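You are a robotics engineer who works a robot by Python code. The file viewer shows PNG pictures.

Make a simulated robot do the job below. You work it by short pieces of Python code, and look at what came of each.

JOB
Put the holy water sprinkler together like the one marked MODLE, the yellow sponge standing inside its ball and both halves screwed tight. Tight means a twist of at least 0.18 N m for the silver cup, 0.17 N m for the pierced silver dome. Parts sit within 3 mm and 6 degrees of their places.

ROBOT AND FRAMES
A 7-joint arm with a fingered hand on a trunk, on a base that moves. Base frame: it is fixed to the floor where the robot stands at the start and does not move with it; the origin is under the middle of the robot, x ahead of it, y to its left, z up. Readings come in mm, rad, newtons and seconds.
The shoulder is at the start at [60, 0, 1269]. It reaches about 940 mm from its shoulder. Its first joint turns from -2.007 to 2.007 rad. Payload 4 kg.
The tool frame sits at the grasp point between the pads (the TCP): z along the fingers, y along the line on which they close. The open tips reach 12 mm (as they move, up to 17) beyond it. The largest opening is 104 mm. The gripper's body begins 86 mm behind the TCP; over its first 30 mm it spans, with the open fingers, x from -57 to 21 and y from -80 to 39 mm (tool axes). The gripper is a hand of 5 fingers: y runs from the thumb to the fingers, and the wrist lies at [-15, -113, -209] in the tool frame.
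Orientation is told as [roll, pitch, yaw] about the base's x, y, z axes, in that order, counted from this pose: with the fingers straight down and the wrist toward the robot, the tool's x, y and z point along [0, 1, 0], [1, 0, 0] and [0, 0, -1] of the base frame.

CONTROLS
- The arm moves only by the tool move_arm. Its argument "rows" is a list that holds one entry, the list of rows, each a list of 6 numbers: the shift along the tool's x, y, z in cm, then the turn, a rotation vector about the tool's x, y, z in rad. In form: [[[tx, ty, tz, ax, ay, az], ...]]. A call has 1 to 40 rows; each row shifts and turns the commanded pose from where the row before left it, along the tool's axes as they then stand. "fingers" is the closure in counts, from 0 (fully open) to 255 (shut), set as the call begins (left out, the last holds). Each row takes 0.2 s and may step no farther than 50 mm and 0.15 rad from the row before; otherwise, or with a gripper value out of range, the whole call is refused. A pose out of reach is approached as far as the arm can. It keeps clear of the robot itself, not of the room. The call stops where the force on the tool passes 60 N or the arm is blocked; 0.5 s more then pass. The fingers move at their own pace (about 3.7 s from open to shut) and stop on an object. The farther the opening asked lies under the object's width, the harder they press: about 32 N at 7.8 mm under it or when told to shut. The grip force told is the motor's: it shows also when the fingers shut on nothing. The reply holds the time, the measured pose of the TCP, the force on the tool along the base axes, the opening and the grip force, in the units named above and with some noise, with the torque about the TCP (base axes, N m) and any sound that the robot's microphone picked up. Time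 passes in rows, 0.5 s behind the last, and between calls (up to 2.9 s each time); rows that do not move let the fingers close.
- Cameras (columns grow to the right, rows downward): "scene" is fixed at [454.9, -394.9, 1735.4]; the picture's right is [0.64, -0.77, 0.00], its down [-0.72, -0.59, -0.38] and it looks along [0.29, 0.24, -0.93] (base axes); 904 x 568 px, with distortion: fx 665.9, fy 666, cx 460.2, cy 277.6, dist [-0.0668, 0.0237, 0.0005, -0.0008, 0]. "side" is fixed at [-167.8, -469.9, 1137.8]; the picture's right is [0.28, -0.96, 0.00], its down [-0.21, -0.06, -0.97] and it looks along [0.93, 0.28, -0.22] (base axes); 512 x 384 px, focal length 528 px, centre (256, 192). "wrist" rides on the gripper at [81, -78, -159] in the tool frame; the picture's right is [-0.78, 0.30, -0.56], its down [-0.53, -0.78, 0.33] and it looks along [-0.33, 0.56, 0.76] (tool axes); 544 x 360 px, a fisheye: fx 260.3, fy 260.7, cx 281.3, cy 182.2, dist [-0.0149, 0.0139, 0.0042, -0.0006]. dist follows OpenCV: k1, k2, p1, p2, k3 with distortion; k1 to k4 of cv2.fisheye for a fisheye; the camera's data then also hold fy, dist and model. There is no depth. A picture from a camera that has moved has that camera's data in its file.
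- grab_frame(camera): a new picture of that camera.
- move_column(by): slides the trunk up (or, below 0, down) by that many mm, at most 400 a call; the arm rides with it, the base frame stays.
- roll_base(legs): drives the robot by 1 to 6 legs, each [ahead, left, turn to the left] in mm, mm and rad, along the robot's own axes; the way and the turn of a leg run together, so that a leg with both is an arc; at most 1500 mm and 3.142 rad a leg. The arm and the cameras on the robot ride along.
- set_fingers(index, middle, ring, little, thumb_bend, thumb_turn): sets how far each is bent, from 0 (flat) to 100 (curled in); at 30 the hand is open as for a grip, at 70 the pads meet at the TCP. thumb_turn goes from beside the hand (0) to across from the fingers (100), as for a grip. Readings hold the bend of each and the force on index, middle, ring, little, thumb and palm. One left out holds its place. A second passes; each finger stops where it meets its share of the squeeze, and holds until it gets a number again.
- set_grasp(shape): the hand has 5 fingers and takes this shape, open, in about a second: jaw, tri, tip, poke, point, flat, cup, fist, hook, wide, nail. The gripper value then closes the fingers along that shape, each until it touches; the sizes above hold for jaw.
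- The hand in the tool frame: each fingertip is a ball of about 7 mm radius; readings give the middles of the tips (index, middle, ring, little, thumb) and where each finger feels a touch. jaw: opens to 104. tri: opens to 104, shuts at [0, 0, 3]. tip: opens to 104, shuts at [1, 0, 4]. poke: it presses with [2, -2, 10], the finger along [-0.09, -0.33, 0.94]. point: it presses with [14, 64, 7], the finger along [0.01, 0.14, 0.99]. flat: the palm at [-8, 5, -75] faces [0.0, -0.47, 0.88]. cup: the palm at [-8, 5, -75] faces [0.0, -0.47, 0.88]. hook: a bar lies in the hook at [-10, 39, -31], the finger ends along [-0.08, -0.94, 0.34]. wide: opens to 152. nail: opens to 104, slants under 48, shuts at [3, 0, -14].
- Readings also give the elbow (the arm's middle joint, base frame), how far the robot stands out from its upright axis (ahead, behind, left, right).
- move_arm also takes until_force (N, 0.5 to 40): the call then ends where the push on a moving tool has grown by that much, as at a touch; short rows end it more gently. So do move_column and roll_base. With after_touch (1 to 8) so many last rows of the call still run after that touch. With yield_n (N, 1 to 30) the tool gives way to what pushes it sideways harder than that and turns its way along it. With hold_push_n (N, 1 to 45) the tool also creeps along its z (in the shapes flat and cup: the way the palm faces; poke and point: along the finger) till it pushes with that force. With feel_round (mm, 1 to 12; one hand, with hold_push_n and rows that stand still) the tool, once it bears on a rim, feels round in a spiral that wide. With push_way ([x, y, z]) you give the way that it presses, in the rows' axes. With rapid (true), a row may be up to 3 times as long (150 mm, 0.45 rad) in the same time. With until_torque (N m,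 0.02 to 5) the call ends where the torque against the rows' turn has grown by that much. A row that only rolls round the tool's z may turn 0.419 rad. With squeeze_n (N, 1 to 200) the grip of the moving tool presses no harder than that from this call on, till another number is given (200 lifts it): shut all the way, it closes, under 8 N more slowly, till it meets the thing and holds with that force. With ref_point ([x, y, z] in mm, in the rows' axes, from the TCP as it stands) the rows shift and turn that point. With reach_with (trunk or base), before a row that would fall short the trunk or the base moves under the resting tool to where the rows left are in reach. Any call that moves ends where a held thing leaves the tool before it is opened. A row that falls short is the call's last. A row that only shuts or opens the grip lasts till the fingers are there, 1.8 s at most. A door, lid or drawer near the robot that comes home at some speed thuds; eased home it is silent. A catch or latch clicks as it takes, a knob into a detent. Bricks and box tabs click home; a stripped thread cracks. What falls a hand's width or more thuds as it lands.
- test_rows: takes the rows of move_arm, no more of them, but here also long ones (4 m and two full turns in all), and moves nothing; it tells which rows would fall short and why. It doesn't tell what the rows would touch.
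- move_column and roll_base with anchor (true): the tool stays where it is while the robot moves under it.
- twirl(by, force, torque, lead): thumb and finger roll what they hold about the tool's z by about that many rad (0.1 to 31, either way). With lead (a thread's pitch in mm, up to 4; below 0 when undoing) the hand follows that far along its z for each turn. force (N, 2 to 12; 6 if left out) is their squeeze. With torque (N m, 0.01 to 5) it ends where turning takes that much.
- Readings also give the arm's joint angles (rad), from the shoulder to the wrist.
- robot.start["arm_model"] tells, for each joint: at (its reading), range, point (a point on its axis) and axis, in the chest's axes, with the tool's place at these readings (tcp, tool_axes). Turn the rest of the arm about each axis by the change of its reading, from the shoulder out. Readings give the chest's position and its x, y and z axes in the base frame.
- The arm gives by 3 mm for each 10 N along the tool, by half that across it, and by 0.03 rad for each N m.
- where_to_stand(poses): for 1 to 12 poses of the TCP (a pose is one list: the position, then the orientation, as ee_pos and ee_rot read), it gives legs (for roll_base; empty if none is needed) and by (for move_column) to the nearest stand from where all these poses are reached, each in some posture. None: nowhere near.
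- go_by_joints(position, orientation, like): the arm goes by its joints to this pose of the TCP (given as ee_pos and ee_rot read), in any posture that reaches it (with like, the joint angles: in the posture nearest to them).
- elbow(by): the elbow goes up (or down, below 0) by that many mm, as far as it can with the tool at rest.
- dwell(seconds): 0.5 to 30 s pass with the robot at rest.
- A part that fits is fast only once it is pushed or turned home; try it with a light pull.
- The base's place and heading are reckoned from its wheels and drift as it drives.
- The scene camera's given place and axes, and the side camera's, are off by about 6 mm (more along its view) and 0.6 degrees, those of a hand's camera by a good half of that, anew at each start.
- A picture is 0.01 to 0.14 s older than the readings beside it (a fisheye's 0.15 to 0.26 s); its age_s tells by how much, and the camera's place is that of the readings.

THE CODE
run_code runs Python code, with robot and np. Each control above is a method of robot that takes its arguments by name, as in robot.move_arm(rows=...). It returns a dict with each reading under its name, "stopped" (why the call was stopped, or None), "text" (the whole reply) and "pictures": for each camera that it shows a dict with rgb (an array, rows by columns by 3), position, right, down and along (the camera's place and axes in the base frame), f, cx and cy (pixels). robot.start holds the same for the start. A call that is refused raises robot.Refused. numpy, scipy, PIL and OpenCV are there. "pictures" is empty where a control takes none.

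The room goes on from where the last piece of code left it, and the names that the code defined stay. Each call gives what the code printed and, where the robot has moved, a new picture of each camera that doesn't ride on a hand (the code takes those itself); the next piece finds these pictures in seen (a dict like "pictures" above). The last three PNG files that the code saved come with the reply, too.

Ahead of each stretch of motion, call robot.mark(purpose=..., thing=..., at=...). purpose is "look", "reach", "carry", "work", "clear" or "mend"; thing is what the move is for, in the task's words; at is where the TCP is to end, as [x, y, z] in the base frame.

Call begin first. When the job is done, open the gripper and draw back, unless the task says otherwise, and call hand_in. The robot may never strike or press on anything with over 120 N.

Request:
begin()

```text
The code runs in /workdir/runs/start0.
time: 0.0
ee_pos: [311.1, -331.4, 1094.2]
ee_rot: [-0.001, 0.002, 0.0]
force: [-0.9, 0.2, 0.7]
moment: [-0.02, -0.02, 0.0]
opening: 103.5
grip_force: 0.0
shape: jaw
bend: [30.0, 30.0, 30.0, 30.0, 30.0, 97.0]
finger forces: [0.0, 0.0, 0.1, 0.1, 0.0, 0.0]
fingertips: [[6.4, 58.1, 3.0], [-11.1, 58.1, 3.9], [-27.5, 59.3, 0.5], [-43.4, 57.8, -19.8], [-0.1, -59.6, 1.5]]
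joint angles: [1.799, 0.588, 0.737, 2.016, 0.497, 0.463, -1.628]
elbow: [14.7, -188.4, 1559.1]
trunk travel left (down, up): [-849.0, 141.0]
robot x, y, heading: [-0.7, -2.1, 0.001]
stands out: [387.0, 276.0, 276.0, 394.0]
chest position: [-1.0, -0.4, 1269.1]
chest axes: [[1.0, 0.0, -0.0003], [0.0, 1.0, 0.0007], [0.0003, -0.0007, 1.0]]
at 0 s; pictures: scene, side
```

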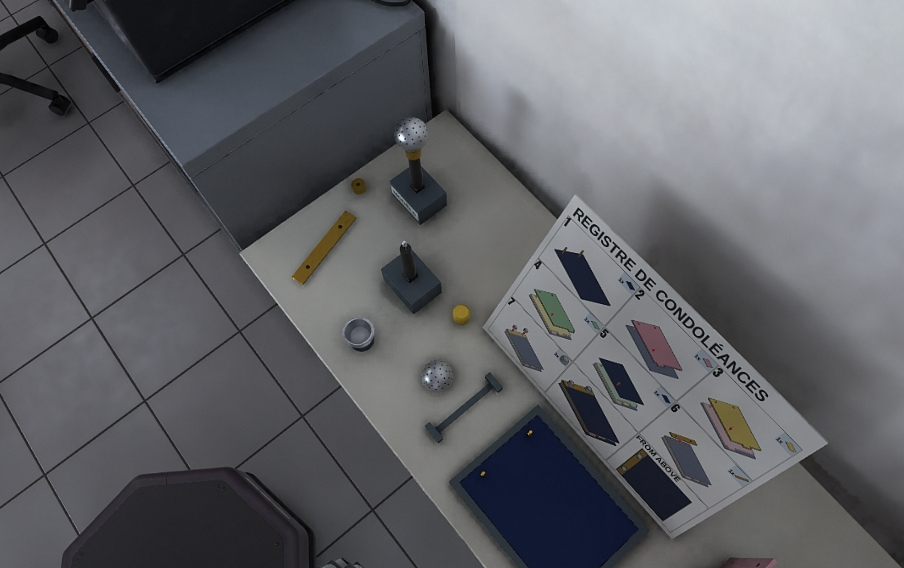

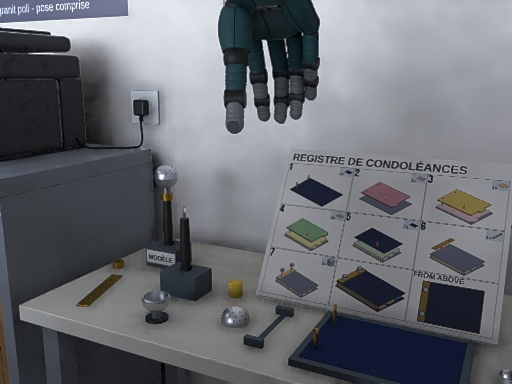

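```python
import numpy as np, cv2
from PIL import Image
S=robot.start
print(S.keys())
for k,v in S['pictures'].items():
    print(k,{a:(b if a!='rgb' else b.shape) for a,b in v.items()})
print(S['arm_model'])
def crop(p,box,sc,name):
    im=Image.fromarray(p['rgb'] if isinstance(p,dict) else p).crop(box)
    im=im.resize((int(im.width*sc),int(im.height*sc)),Image.BICUBIC); im.save(name)
crop(S['pictures']['scene'],(280,100,520,420),4,'a.png')
crop(S['pictures']['side'],(60,150,300,350),5,'b.png')
w=robot.grab_frame(camera='wrist')
print(w.keys())
p=w['pictures']['wrist'];print({a:(b if a!='rgb' else b.shape) for a,b in p.items()})
crop(p,(0,0,544,360),2,'c.png')
```

```text
dict_keys(['stopped', 'text', 'time', 'ee_pos', 'ee_rot', 'force', 'moment', 'opening', 'grip_force', 'shape', 'bend', 'finger forces', 'fingertips', 'joint angles', 'elbow', 'trunk travel left (down, up)', 'robot x, y, heading', 'stands out', 'chest position', 'chest axes', 'pictures', 'arm_model'])
scene {'position': array([ 454.9, -394.9, 1735.4]), 'right': array([ 0.6355, -0.7721,  0.    ]), 'down': array([-0.7156, -0.5891, -0.3754]), 'along': array([ 0.2898,  0.2385, -0.9269]), 'f': 665.9, 'cx': 460.2, 'cy': 277.6, 'fy': 666.0, 'dist': array([-0.0668,  0.0237,  0.0005, -0.0008,  0.    ]), 'model': 'radial', 'age_s': 0.047, 'rgb': (568, 904, 3)}
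wrist {'position': array([ 234.5, -250. , 1253.2]), 'right': array([ 0.2964, -0.776 ,  0.5566]), 'down': array([-0.7768, -0.535 , -0.3323]), 'along': array([ 0.5557, -0.3339, -0.7614]), 'f': 260.3, 'cx': 281.3, 'cy': 182.2, 'fy': 260.7, 'dist': array([-0.0149,  0.0139,  0.0042, -0.0006]), 'model': 'fisheye', 'age_s': 0.19, 'rgb': (360, 544, 3)}
side {'position': array([-167.8, -469.9, 1137.8]), 'right': array([ 0.2841, -0.9588,  0.    ]), 'down': array([-0.215 , -0.0637, -0.9745]), 'along': array([ 0.9344,  0.2769, -0.2243]), 'f': 527.5, 'cx': 256.0, 'cy': 192.0, 'age_s': 0.049, 'rgb': (384, 512, 3)}
{'at': [1.79926, 0.58835, 0.73618, 2.0162, 0.49724, 0.46304, -1.62752], 'range': [[-1.95477, 1.95477], [-0.31416, 2.70526], [-2.56563, 2.56563], [0.03491, 2.6529], [-2.86234, 2.86234], [-2.00713, 2.00713], [-3.00197, 3.00197]], 'point': [[59.7, 0.8, -99.9], [59.7, 0.8, 0.1], [46.5, -55.9, 87.5], [15.6, -188.2, 291.4], [73.7, -238.2, 209.7], [197.1, -344.5, 36.2], [239.3, -344.5, -19.7]], 'axis': [[0.0003, -0.0007, -1.0], [0.974, -0.2265, 0.0004], [-0.1259, -0.5401, 0.8322], [0.8482, 0.3765, 0.3727], [0.5186, -0.4466, -0.7291], [0.797, -0.0563, 0.6014], [0.6023, -0.0007, -0.7983]], 'slides': [False, False, False, False, False, False, False], 'tcp': [310.7, -329.7, -173.0], 'tool_axes': [[0.0001, 1.0, -0.0008], [1.0, -0.0001, 0.0006], [0.0006, -0.0008, -1.0]]}
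dict_keys(['stopped', 'text', 'taken', 'pictures'])
{'position': array([ 234.5, -250. , 1253.2]), 'right': array([ 0.2964, -0.776 ,  0.5566]), 'down': array([-0.7768, -0.535 , -0.3323]), 'along': array([ 0.5557, -0.3339, -0.7614]), 'f': 260.3, 'cx': 281.3, 'cy': 182.2, 'fy': 260.7, 'dist': array([-0.0149,  0.0139,  0.0042, -0.0006]), 'model': 'fisheye', 'age_s': 0.19, 'rgb': (360, 544, 3)}
at 0 s; pictures: a.png, b.png, c.png
```

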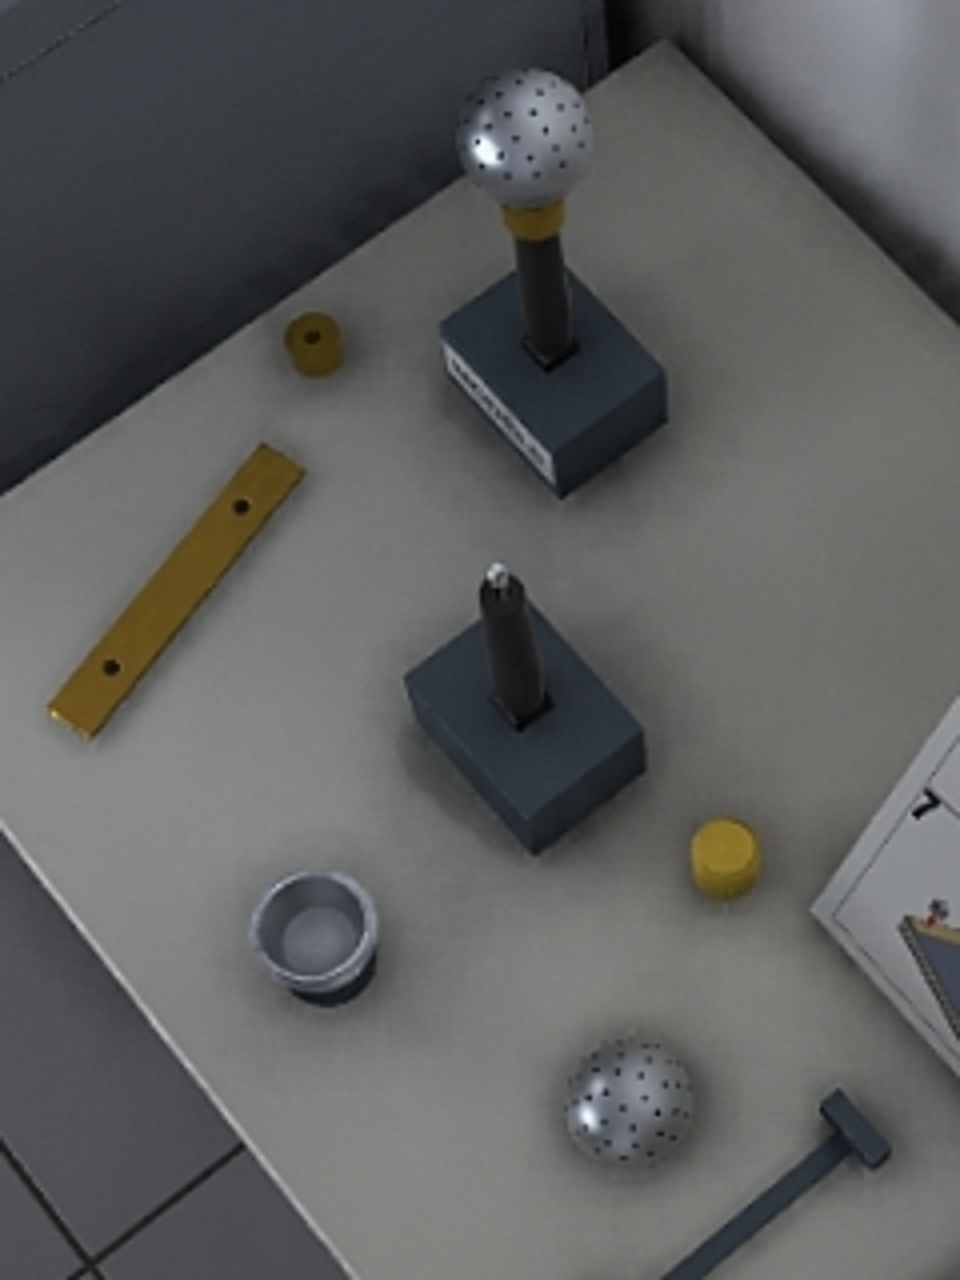

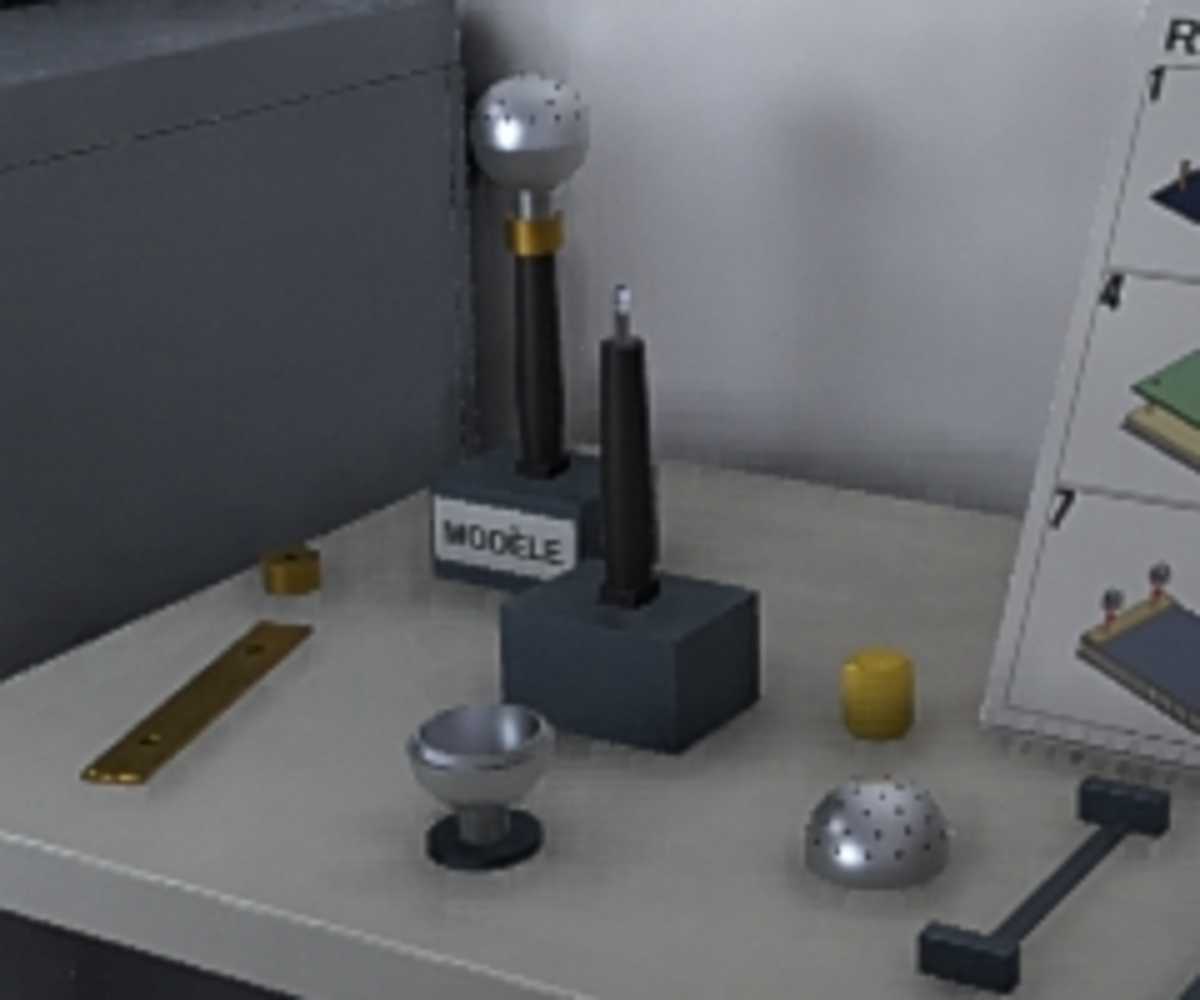

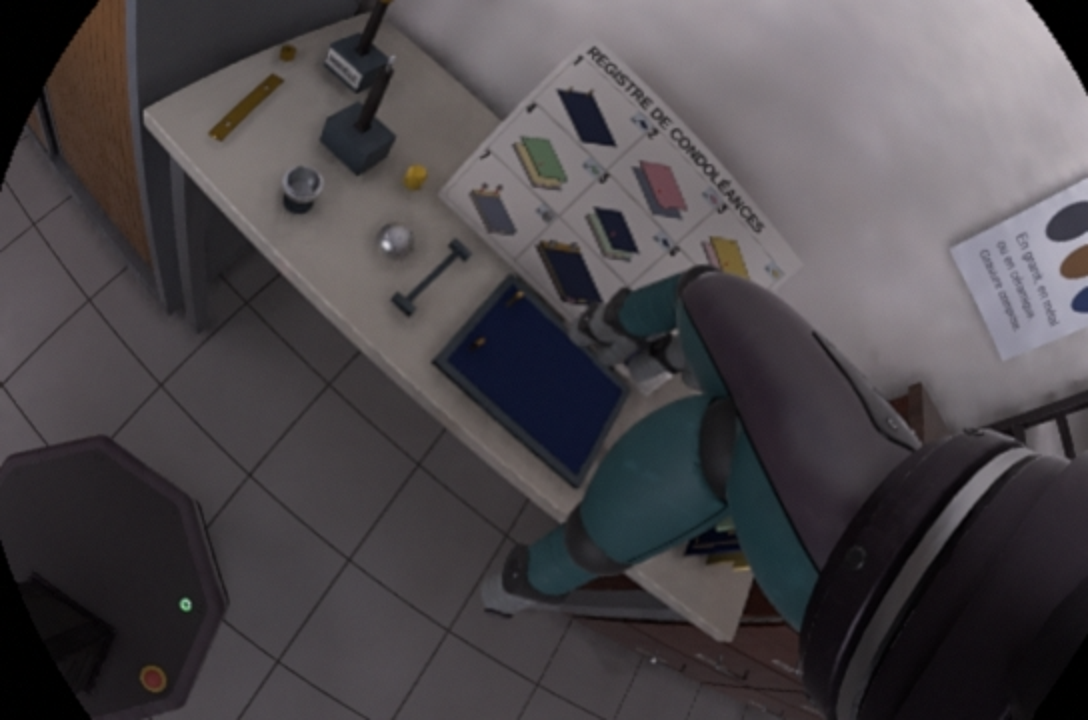

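```python
def grab(cam,n=1):
    acc=None
    for i in range(n):
        p=robot.grab_frame(camera=cam)['pictures'][cam]
        a=p['rgb'].astype(np.float32)
        acc=a if acc is None else acc+a
    p=dict(p); p['f32']=acc/n; p['rgb']=np.clip(acc/n+.5,0,255).astype(np.uint8)
    return p
import time
t=time.time()
P0={c:grab(c,8) for c in ['scene','side','wrist']}
print(time.time()-t)
from PIL import ImageDraw
def zoom(p,box,sc,name=None,gam=0.7,grid=10,pts=None,lines=None):
    a=p['f32'] if 'f32' in p else p['rgb'].astype(np.float32)
    x0,y0,x1,y1=[int(v) for v in box]
    M=np.array([[sc,0,(0.5-x0)*sc-0.5],[0,sc,(0.5-y0)*sc-0.5]],float)
    b=cv2.warpAffine(a,M,(int((x1-x0)*sc),int((y1-y0)*sc)),flags=cv2.INTER_CUBIC)
    b=(np.clip(b/255,0,1)**gam*255).astype(np.uint8)
    im=Image.fromarray(b); d=ImageDraw.Draw(im)
    T=lambda u,v:((u+0.5-x0)*sc-0.5,(v+0.5-y0)*sc-0.5)
    if grid:
        for x in range((x0//grid+1)*grid,x1,grid):
            X=T(x,0)[0]; d.line([(X,0),(X,8)],fill=(255,255,0)); d.text((X+2,8),str(x),fill=(255,255,0))
            for y in range((y0//grid+1)*grid,y1,grid):
                X,Y=T(x,y); d.point([(X,Y),(X+1,Y),(X-1,Y),(X,Y+1),(X,Y-1)],fill=(0,255,255))
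        for y in range((y0//grid+1)*grid,y1,grid):
            Y=T(0,y)[1]; d.line([(0,Y),(8,Y)],fill=(255,255,0)); d.text((10,Y-5),str(y),fill=(255,255,0))
    if pts is not None:
        for u,v in pts:
            X,Y=T(u,v); d.ellipse([X-2,Y-2,X+2,Y+2],outline=(255,0,0))
    if lines is not None:
        for L in lines:
            d.line([T(u,v) for u,v in L],fill=(255,0,0))
    if name: im.save(name)
    return im
zoom(P0['side'],(130,155,230,275),9,'a.png')
zoom(P0['side'],(130,255,260,335),9,'b.png')
zoom(P0['scene'],(335,230,480,400),7,'c.png')
```

```text
13.635556936264038
at 0 s; pictures: a.png, b.png, c.png
```

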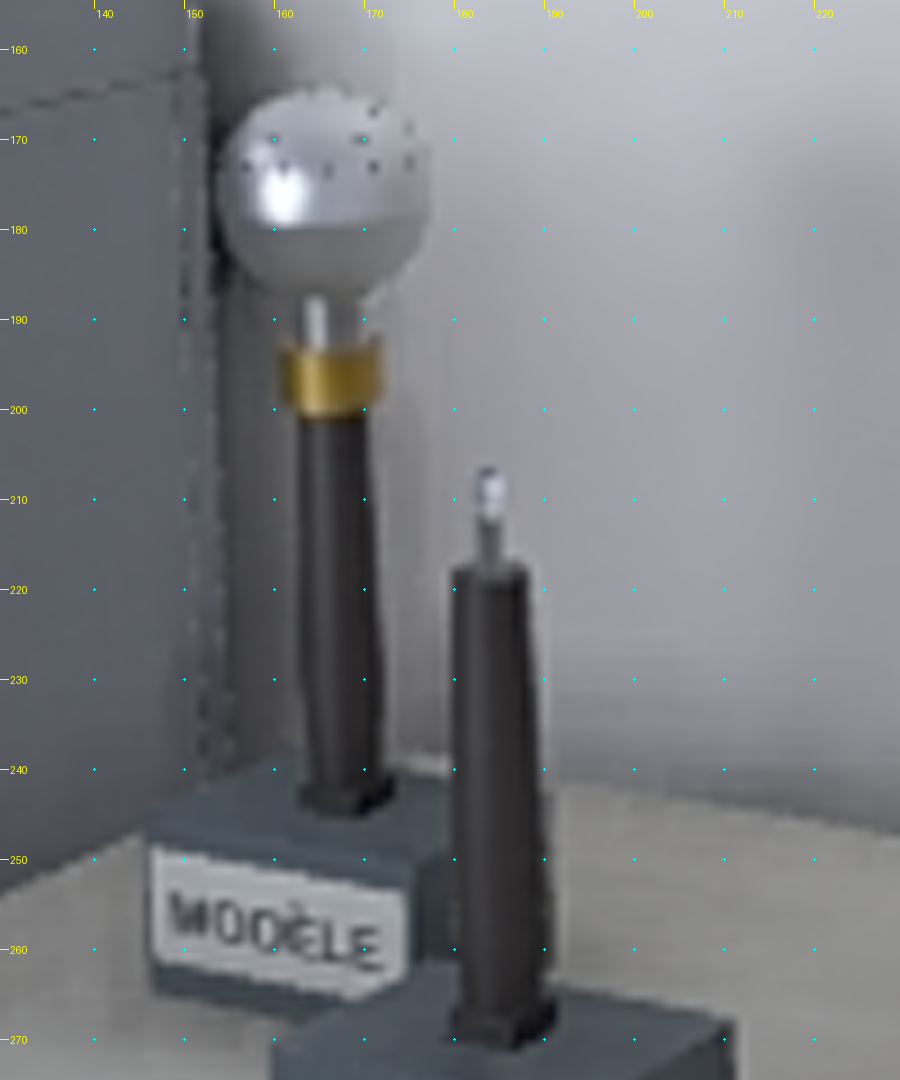

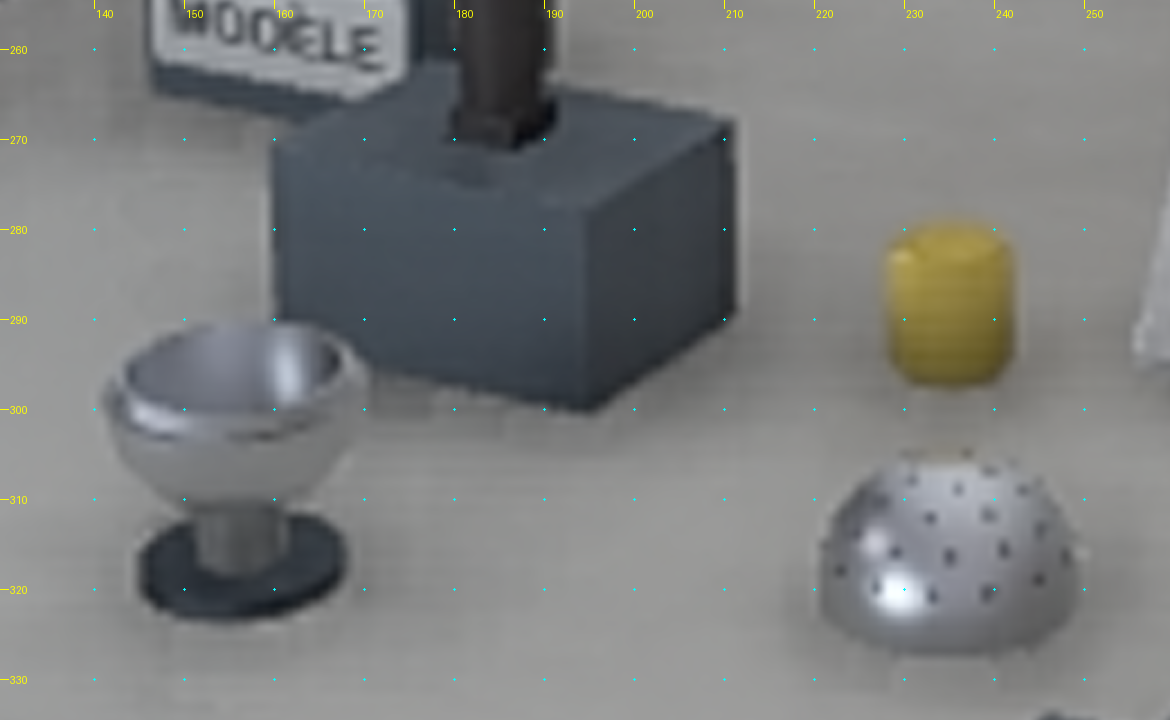

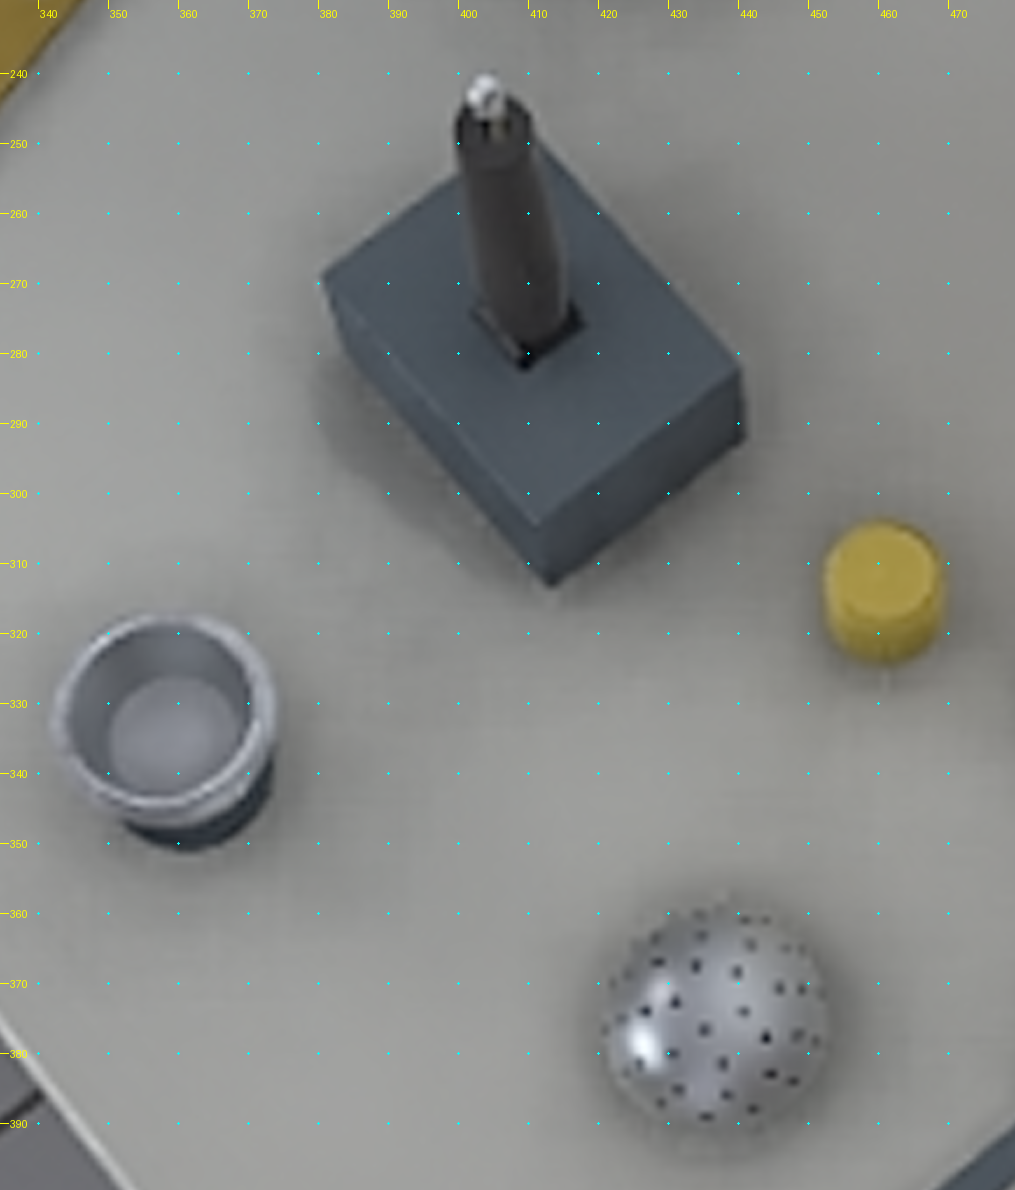

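```python
zoom(P0['scene'],(280,105,460,290),6,'a.png')
zoom(P0['side'],(10,240,160,330),8,'b.png')
zoom(P0['wrist'],(95,0,245,165),7,'c.png')
```

```text
at 0 s; pictures: a.png, b.png, c.png
```

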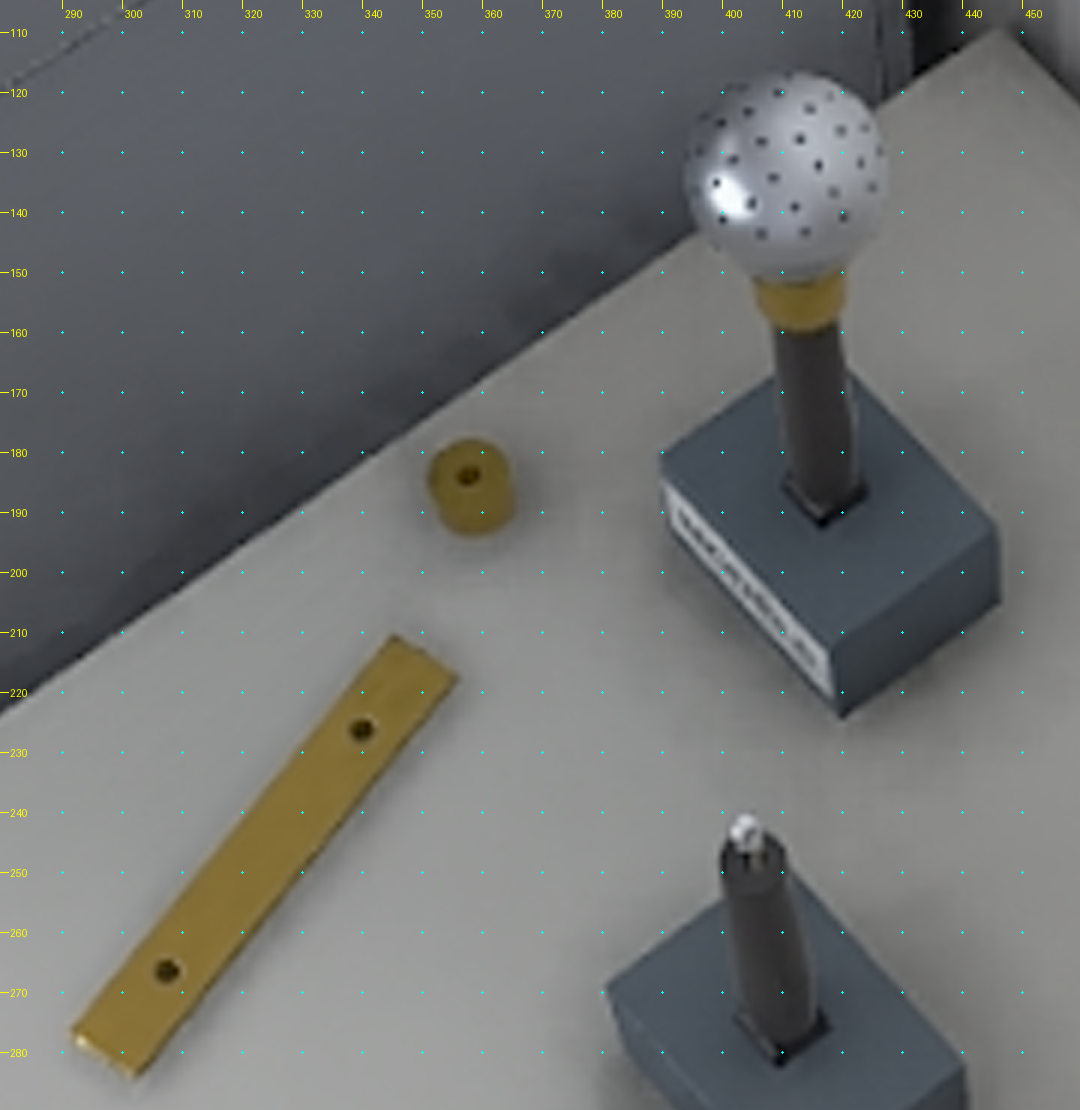

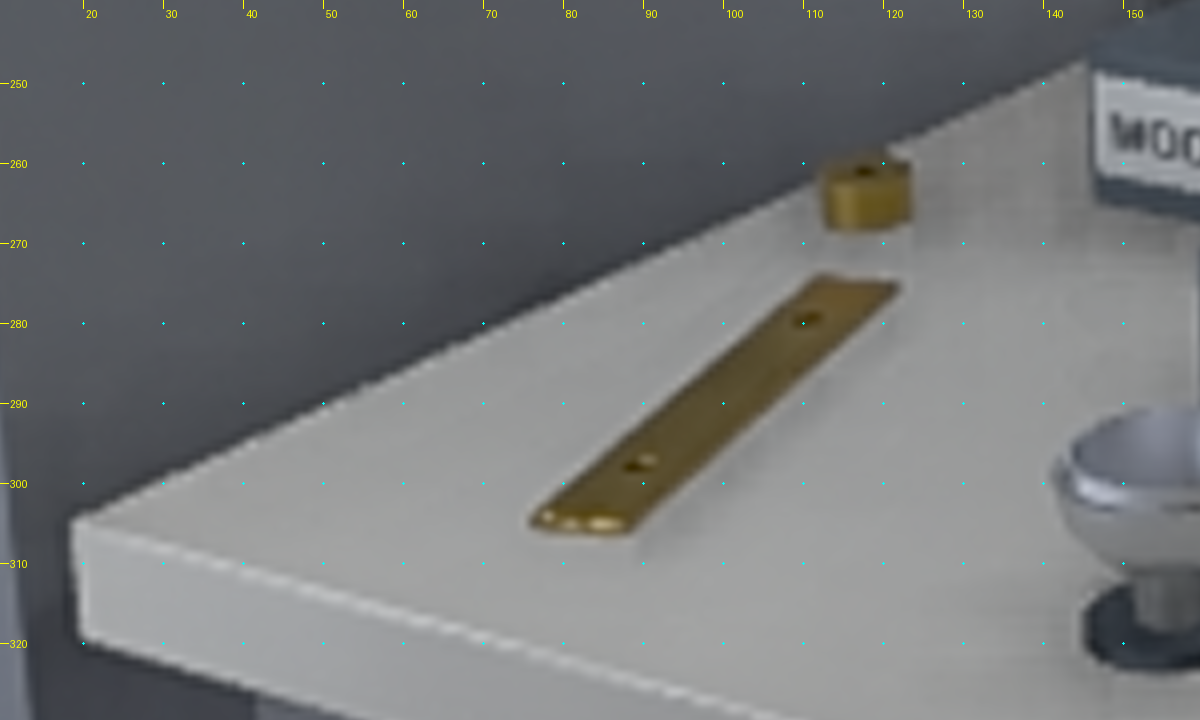

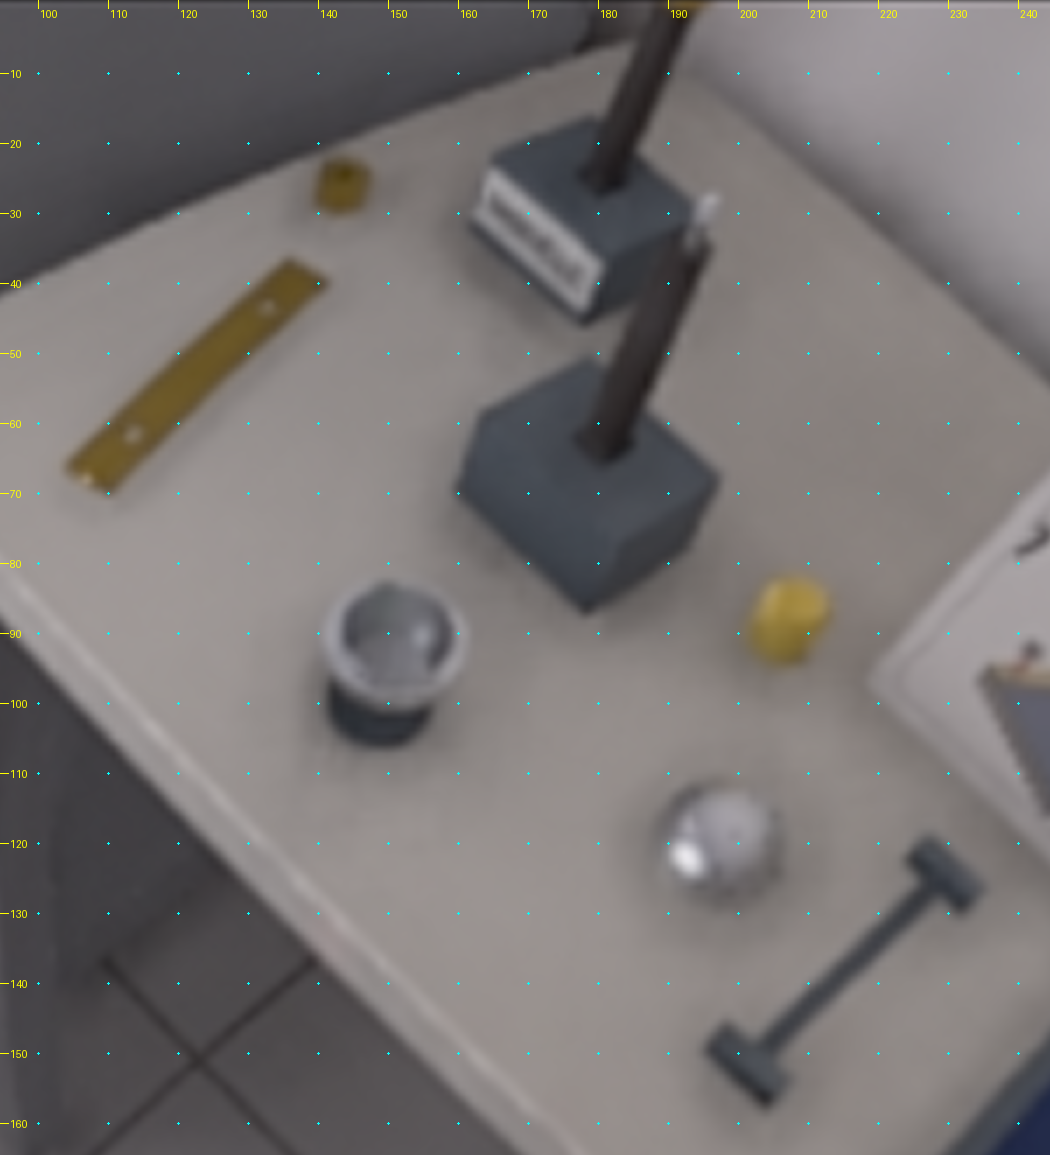

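```python
zoom(P0['scene'],(410,180,850,568),3,'a.png',grid=20)
zoom(P0['side'],(230,130,512,384),4,'b.png',grid=20)
zoom(P0['wrist'],(185,10,415,250),5,'c.png',grid=20)
```

```text
at 0 s; pictures: a.png, b.png, c.png
```

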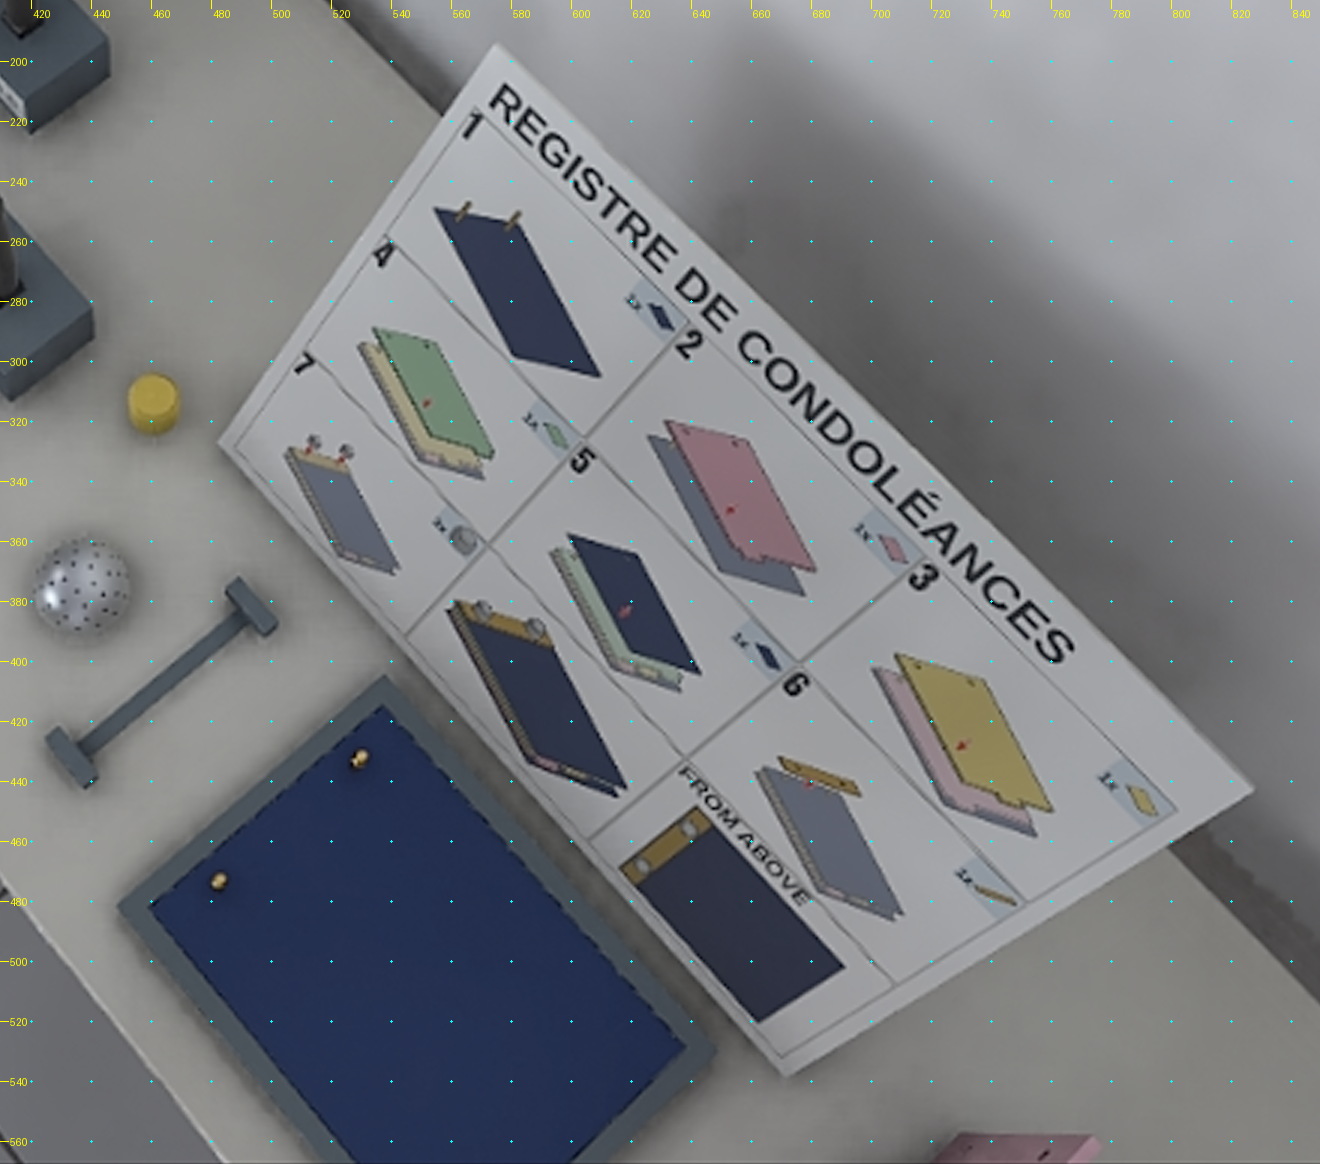

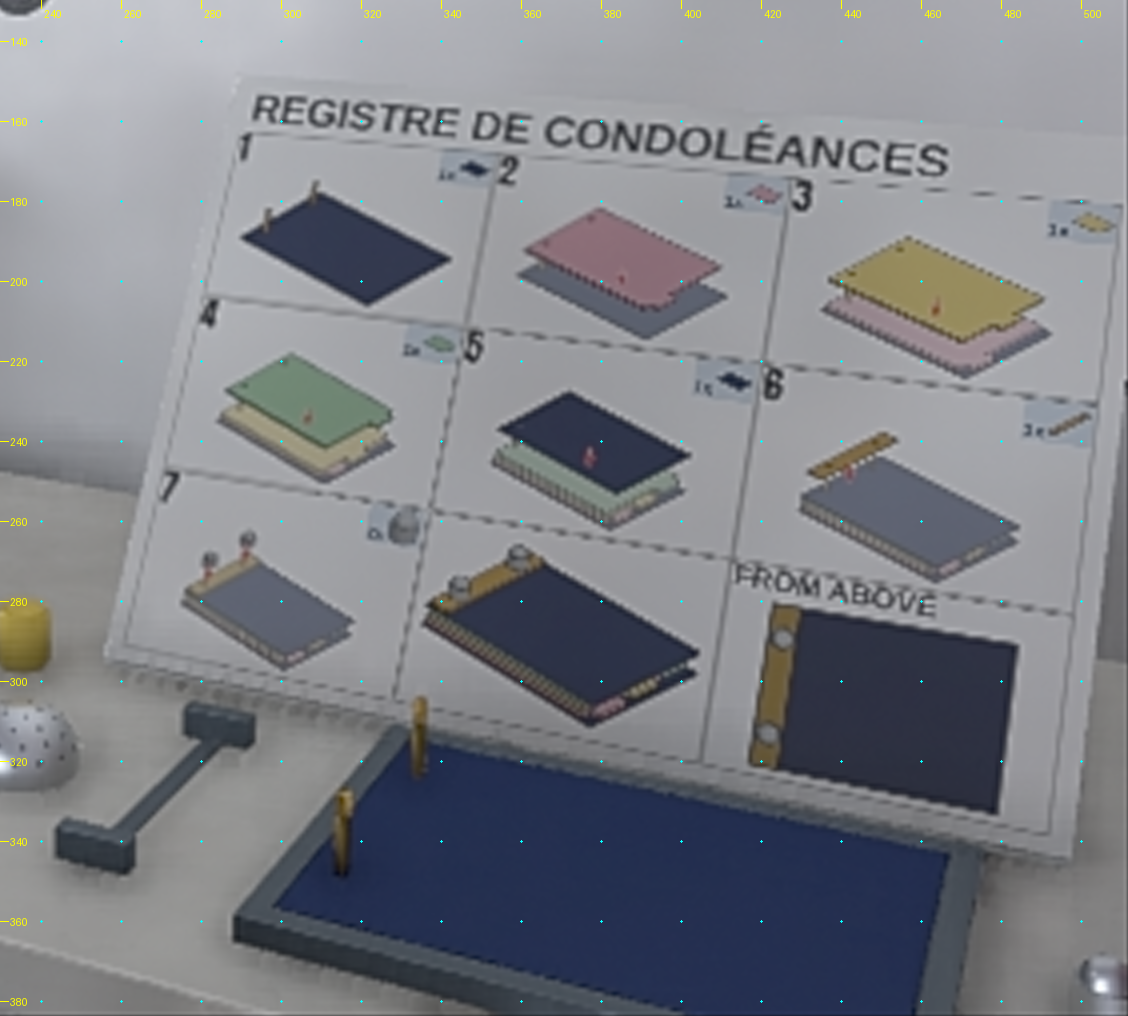

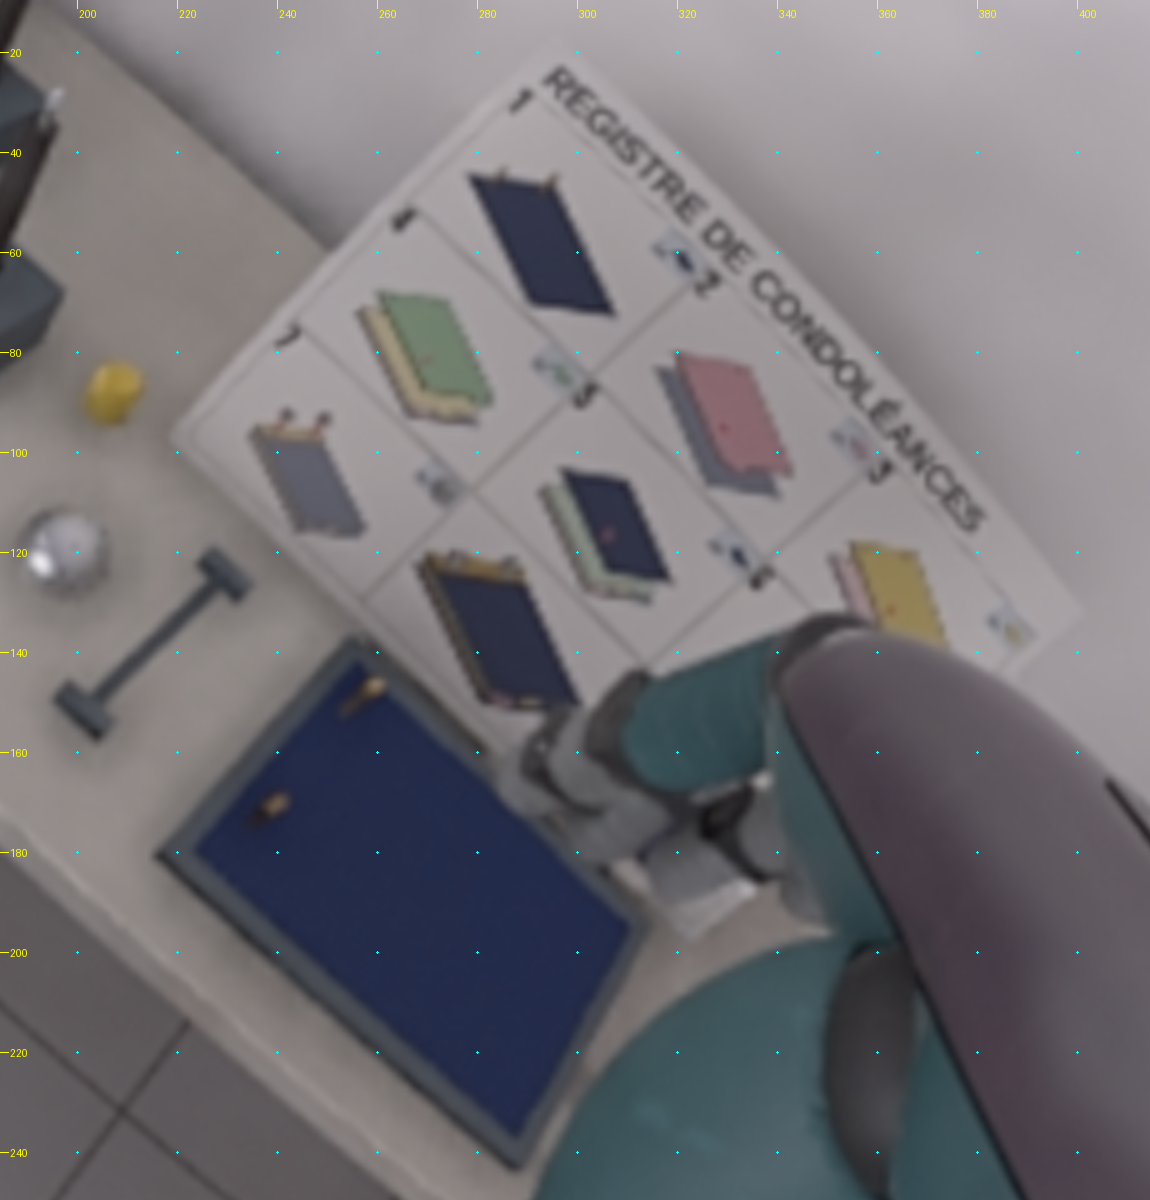

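```python
from scipy.spatial.transform import Rotation as Rot
from scipy.optimize import least_squares
def camR(p):
    R=np.array([p['right'],p['down'],p['along']],float).T
    u,s,vt=np.linalg.svd(R); return u@vt
def proj(p,X,d=None):
    X=np.atleast_2d(np.asarray(X,float))
    R=camR(p); c=np.array(p['position'],float)
    if d is not None:
        c=c+R@d[:3]; R=R@Rot.from_rotvec(d[3:6]).as_matrix()
    Y=(X-c)@R
    f=p['f']; fy=p.get('fy',f); m=p.get('model')
    if m=='fisheye':
        r=np.hypot(Y[:,0],Y[:,1])+1e-12; th=np.arctan2(r,Y[:,2]); k=p['dist']
        td=th*(1+k[0]*th**2+k[1]*th**4+k[2]*th**6+k[3]*th**8)
        x=Y[:,0]/r*td; y=Y[:,1]/r*td
    else:
        x=Y[:,0]/Y[:,2]; y=Y[:,1]/Y[:,2]
        if m=='radial':
            k1,k2,p1,p2,k3=p['dist']; r2=x*x+y*y; g=1+k1*r2+k2*r2**2+k3*r2**3
            x,y=x*g+2*p1*x*y+p2*(r2+2*x*x), y*g+p1*(r2+2*y*y)+2*p2*x*y
    return np.c_[f*x+p['cx'],fy*y+p['cy']]
def Z(x0,y0,sc): return lambda X,Y:(x0+(X+.5)/sc-.5,y0+(Y+.5)/sc-.5)
OBS=[] # (pic, cam, name, uv, sigma)
def add(p,cam,z,dd,s=0.5):
    for k,v in dd.items(): OBS.append((p,cam,k,np.array(z(*v)),s))
sc,sd,wr=P0['scene'],P0['side'],P0['wrist']
add(sc,'scene',Z(280,105,6),dict(collar=(469,476),bh1=(362,730),bh2=(167,971),mball=(787,176),mbf=(842,719),stud=(746,826)))
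add(sc,'scene',Z(335,230,7),dict(wtl=(321,276),wtf=(538,524),wtr=(742,370),wbf=(552,588),wbr=(746,438),sponge=(882,570),cup=(163,711)))
add(sc,'scene',Z(410,180,3),dict(p1l=(433,208),p1r=(602,378),p1b=(514,356),p5l=(566,533),p5r=(701,674),sbl=(218,442),stl=(497,43),str_=(1254,790),sbr=(786,1077),tnl=(150,908),tfl=(383,706),tfr=(686,1046),po1=(361,757),po2=(220,880),c1=(586,440),c2=(486,547),c3=(799,662),c4=(686,757)))
add(sd,'side',Z(130,155,9),dict(mball=(323,195),stud=(489,469)))
add(sd,'side',Z(130,255,9),dict(wtl=(271,152),wtf=(587,208),wtr=(735,122),wbf=(592,413),wbr=(737,313),sponge=(951,240),cup=(234,368)))
add(sd,'side',Z(10,240,8),dict(collar=(865,171),bh1=(808,319),bh2=(638,464)))
add(sd,'side',Z(230,130,4),dict(p1l=(240,237),p1r=(452,258),p1b=(368,306),p5l=(498,428),p5r=(692,455),sbl=(104,658),stl=(240,76),sbr=(1071,857),tnl=(272,907),tfr=(951,853),po1=(420,701),po2=(345,793),c1=(464,327),c2=(432,511),c3=(761,364),c4=(733,559)))
add(wr,'wrist',Z(95,0,7),dict(collar=(345,173),bh1=(267,307),bh2=(133,434),stud=(709,201),wtl=(481,411),wtr=(720,481),wbf=(586,614),sponge=(797,603),cup=(397,634),mbf=(584,326)))
add(wr,'wrist',Z(185,10,5),dict(p1l=(468,174),p1r=(616,317),p1b=(533,305),p5l=(560,468),p5r=(673,583),sbl=(170,436),str_=(1083,612),tnl=(194,849),tfl=(358,660),tfr=(632,928),po1=(376,686),po2=(277,802),c1=(594,381),c2=(473,492),c3=(768,563)))
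CAMS=['scene','side','wrist']
D={c:np.zeros(6) for c in CAMS}; PT={}
def BA(extra=None,verbose=True):
    names=sorted({o[2] for o in OBS if sum(q[2]==o[2] for q in OBS)>1})
    obs=[o for o in OBS if o[2] in names]
    pics={}
    for o in obs: pics.setdefault(id(o[0]),[]).append(o)
    wp=[k for k,v in pics.items() if v[0][1]=='wrist']
    n=len(names)
    x0=np.r_[np.concatenate([D[c] for c in CAMS]),np.concatenate([PT.get(k,[650,-150,800]) for k in names]),np.zeros(6*len(wp))]
    def un(x):
        return {c:x[6*i:6*i+6] for i,c in enumerate(CAMS)},{k:x[18+3*i:21+3*i] for i,k in enumerate(names)},{k:x[18+3*n+6*i:24+3*n+6*i] for i,k in enumerate(wp)}
    def res(x):
        d,pt,e=un(x); r=[]
        for k,v in pics.items():
            uv=proj(v[0][0],[pt[o[2]] for o in v],d[v[0][1]]+e.get(k,0))
            r.append(((uv-np.array([o[3] for o in v]))/np.array([o[4] for o in v])[:,None]).ravel())
        for c in CAMS:
            s=np.array([4,4,7,.007,.007,.007])*(0.55 if c=='wrist' else 1); r.append(d[c]/s)
        for k in wp: r.append(e[k]/np.array([.4,.4,.4,.0015,.0015,.0015]))
        if extra: r.append(np.array(extra(d,pt)))
        return np.concatenate(r)
    s=least_squares(res,x0,x_scale='jac',loss='soft_l1',f_scale=2)
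    d,pt,e=un(s.x); D.update(d); PT.update(pt)
    sg=np.sqrt(np.diag(np.linalg.pinv(s.jac.T@s.jac)))
    _,sp,_=un(sg)
    if verbose:
        print('rms',np.sqrt(np.mean(s.fun**2)))
        for c in CAMS: print(c,d[c][:3].round(1),np.degrees(d[c][3:]).round(2))
        for k in names: print(k,pt[k].round(1),sp[k].round(1),[ (proj(o[0],pt[k],d[o[1]]+e.get(id(o[0]),0))[0]-o[3]).round(1).tolist() for o in obs if o[2]==k])
    return e
def ex1(d,pt):
    return [(pt['wtl'][2]-pt['wtf'][2])/.3,(pt['wtr'][2]-pt['wtf'][2])/.3,(pt['wbf'][2]-pt['wbr'][2])/.3,(pt['wbf'][2]-pt['mbf'][2])/.3,(pt['bh1'][2]-pt['bh2'][2])/.3,(pt['po1'][2]-pt['po2'][2])/.3,(pt['sbl'][2]-pt['sbr'][2])/.3,(pt['stl'][2]-pt['str_'][2])/.3,(pt['c1'][2]-pt['c3'][2])/.3,(pt['c2'][2]-pt['c4'][2])/.3,*((pt['wtf']-pt['wbf'])[:2]/.3),*((pt['wtr']-pt['wbr'])[:2]/.3)]
np.set_printoptions(suppress=True,linewidth=160)
BA(ex1);
```

```text
rms 0.47437658186686865
scene [ 1.   0.4 -2.4] [ 0.22 -0.14  0.09]
side [0.4 2.6 9.9] [ 0.29  0.48 -0.15]
wrist [-0.   0.1 -3.4] [-0.07 -0.17 -0.14]
bh1 [715.   85.4 728.6] [6.1 5.2 6.5] [[0.0, 0.1], [0.0, 0.2], [-0.0, -0.4]]
bh2 [626.8  76.1 728.6] [5.3 5.  6.5] [[0.0, 0.1], [0.1, 0.1], [-0.2, -0.4]]
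c1 [ 791.1 -368.6  885.7] [6.  3.1 5.1] [[-0.2, 0.0], [0.8, 0.1], [-0.5, -0.6]]
c2 [ 746.6 -360.4  811. ] [5.7 3.1 5.7] [[0.4, 0.0], [-0.4, -0.0], [-0.2, 0.3]]
c3 [ 766.9 -498.4  885.7] [5.7 3.6 5.1] [[-0.0, 0.2], [0.3, -0.2], [-0.5, -0.5]]
c4 [ 724.  -490.7  810.9] [5.5 3.5 5.7] [[0.1, 0.1], [-0.2, -0.1]]
collar [791.6 113.5 738.4] [6.9 5.6 6.7] [[-0.1, -0.1], [0.2, -0.1], [-0.1, 0.2]]
cup [592.2 -77.  766.7] [4.7 3.6 5.9] [[-0.1, 0.1], [0.2, 0.1], [-0.0, -0.3]]
mball [840.9  18.  920.1] [6.8 4.6 5.2] [[-0.2, -0.1], [0.2, 0.1]]
mbf [804.9 -16.5 726.3] [6.8 4.5 6.5] [[0.2, -0.2], [-0.3, 0.4]]
p1b [ 801.8 -320.9  890.1] [6.1 3.1 5.2] [[0.1, 0.1], [0.0, -0.2], [-0.5, 0.0]]
p1l [ 827.3 -252.7  913.4] [6.4 3.1 5. ] [[0.2, 0.1], [-0.2, -0.1], [-0.2, -0.0]]
p1r [ 808.3 -358.5  913.7] [6.1 3.1 5. ] [[-0.2, -0.2], [0.0, 0.1], [0.4, 0.2]]
p5l [ 763.7 -386.5  847.2] [5.8 3.1 5.4] [[0.2, 0.1], [-0.4, -0.0], [-0.0, 0.1]]
p5r [ 748.7 -471.3  847.1] [5.6 3.4 5.4] [[0.1, -0.1], [-0.2, 0.0], [0.2, 0.3]]
po1 [ 637.3 -372.5  768.7] [4.9 2.9 5.8] [[-0.2, -0.1], [0.2, 0.1], [0.1, -0.1]]
po2 [ 549.5 -356.3  768.7] [4.2 2.8 5.8] [[-0.1, 0.1], [-0.3, 0.2], [0.7, -0.2]]
sbl [ 728.  -213.4  730.3] [5.8 3.3 6.4] [[0.0, 0.1], [0.0, -0.4], [-0.2, 0.1]]
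sbr [ 652.1 -621.   730.3] [5.2 4.3 6.4] [[-0.1, -0.2], [0.2, 0.2]]
sponge [ 720.6 -175.   753.2] [5.8 3.4 6.3] [[0.1, 0.2], [-0.3, 0.2], [0.4, -0.4]]
stl [ 875.3 -240.4  985.6] [6.8 3.2 4.7] [[0.2, 0.1], [-0.3, -0.1]]
str_ [ 798.7 -648.2  985.6] [5.9 4.7 4.7] [[-0.0, -0.2], [0.2, 0.5]]
stud [711.5 -79.5 892. ] [5.4 3.6 5. ] [[-0.2, 0.0], [-0.1, 0.3], [0.5, -0.2]]
tfl [ 670.4 -365.2  737. ] [5.4 3.1 6.9] [[0.0, 0.0], [-0.0, -0.0]]
tfr [ 632.6 -575.2  735.2] [5.  4.  6.2] [[0.0, 0.1], [-0.2, 0.1], [0.3, -0.2]]
tnl [ 521.3 -336.7  735.6] [4.1 2.7 6.1] [[-0.1, -0.2], [0.4, -0.1], [-0.5, 0.3]]
wbf [ 676.8 -112.7  726.3] [5.4 3.6 6.5] [[-0.0, -0.1], [-0.1, -0.2], [0.1, 0.6]]
wbr [ 732.9 -123.5  726.3] [5.9 3.6 6.5] [[-0.1, 0.1], [0.1, -0.1]]
wtf [ 676.8 -112.7  769.5] [5.4 3.6 6.1] [[0.1, -0.1], [-0.1, 0.4]]
wtl [690.5 -36.  769.5] [5.6 4.1 6.1] [[0.2, -0.0], [-0.0, -0.4], [-0.4, 0.4]]
wtr [ 732.9 -123.5  769.5] [5.9 3.6 6.1] [[-0.3, -0.1], [0.1, -0.0], [0.5, 0.0]]
at 0 s; pictures: none, as the robot has not moved
```

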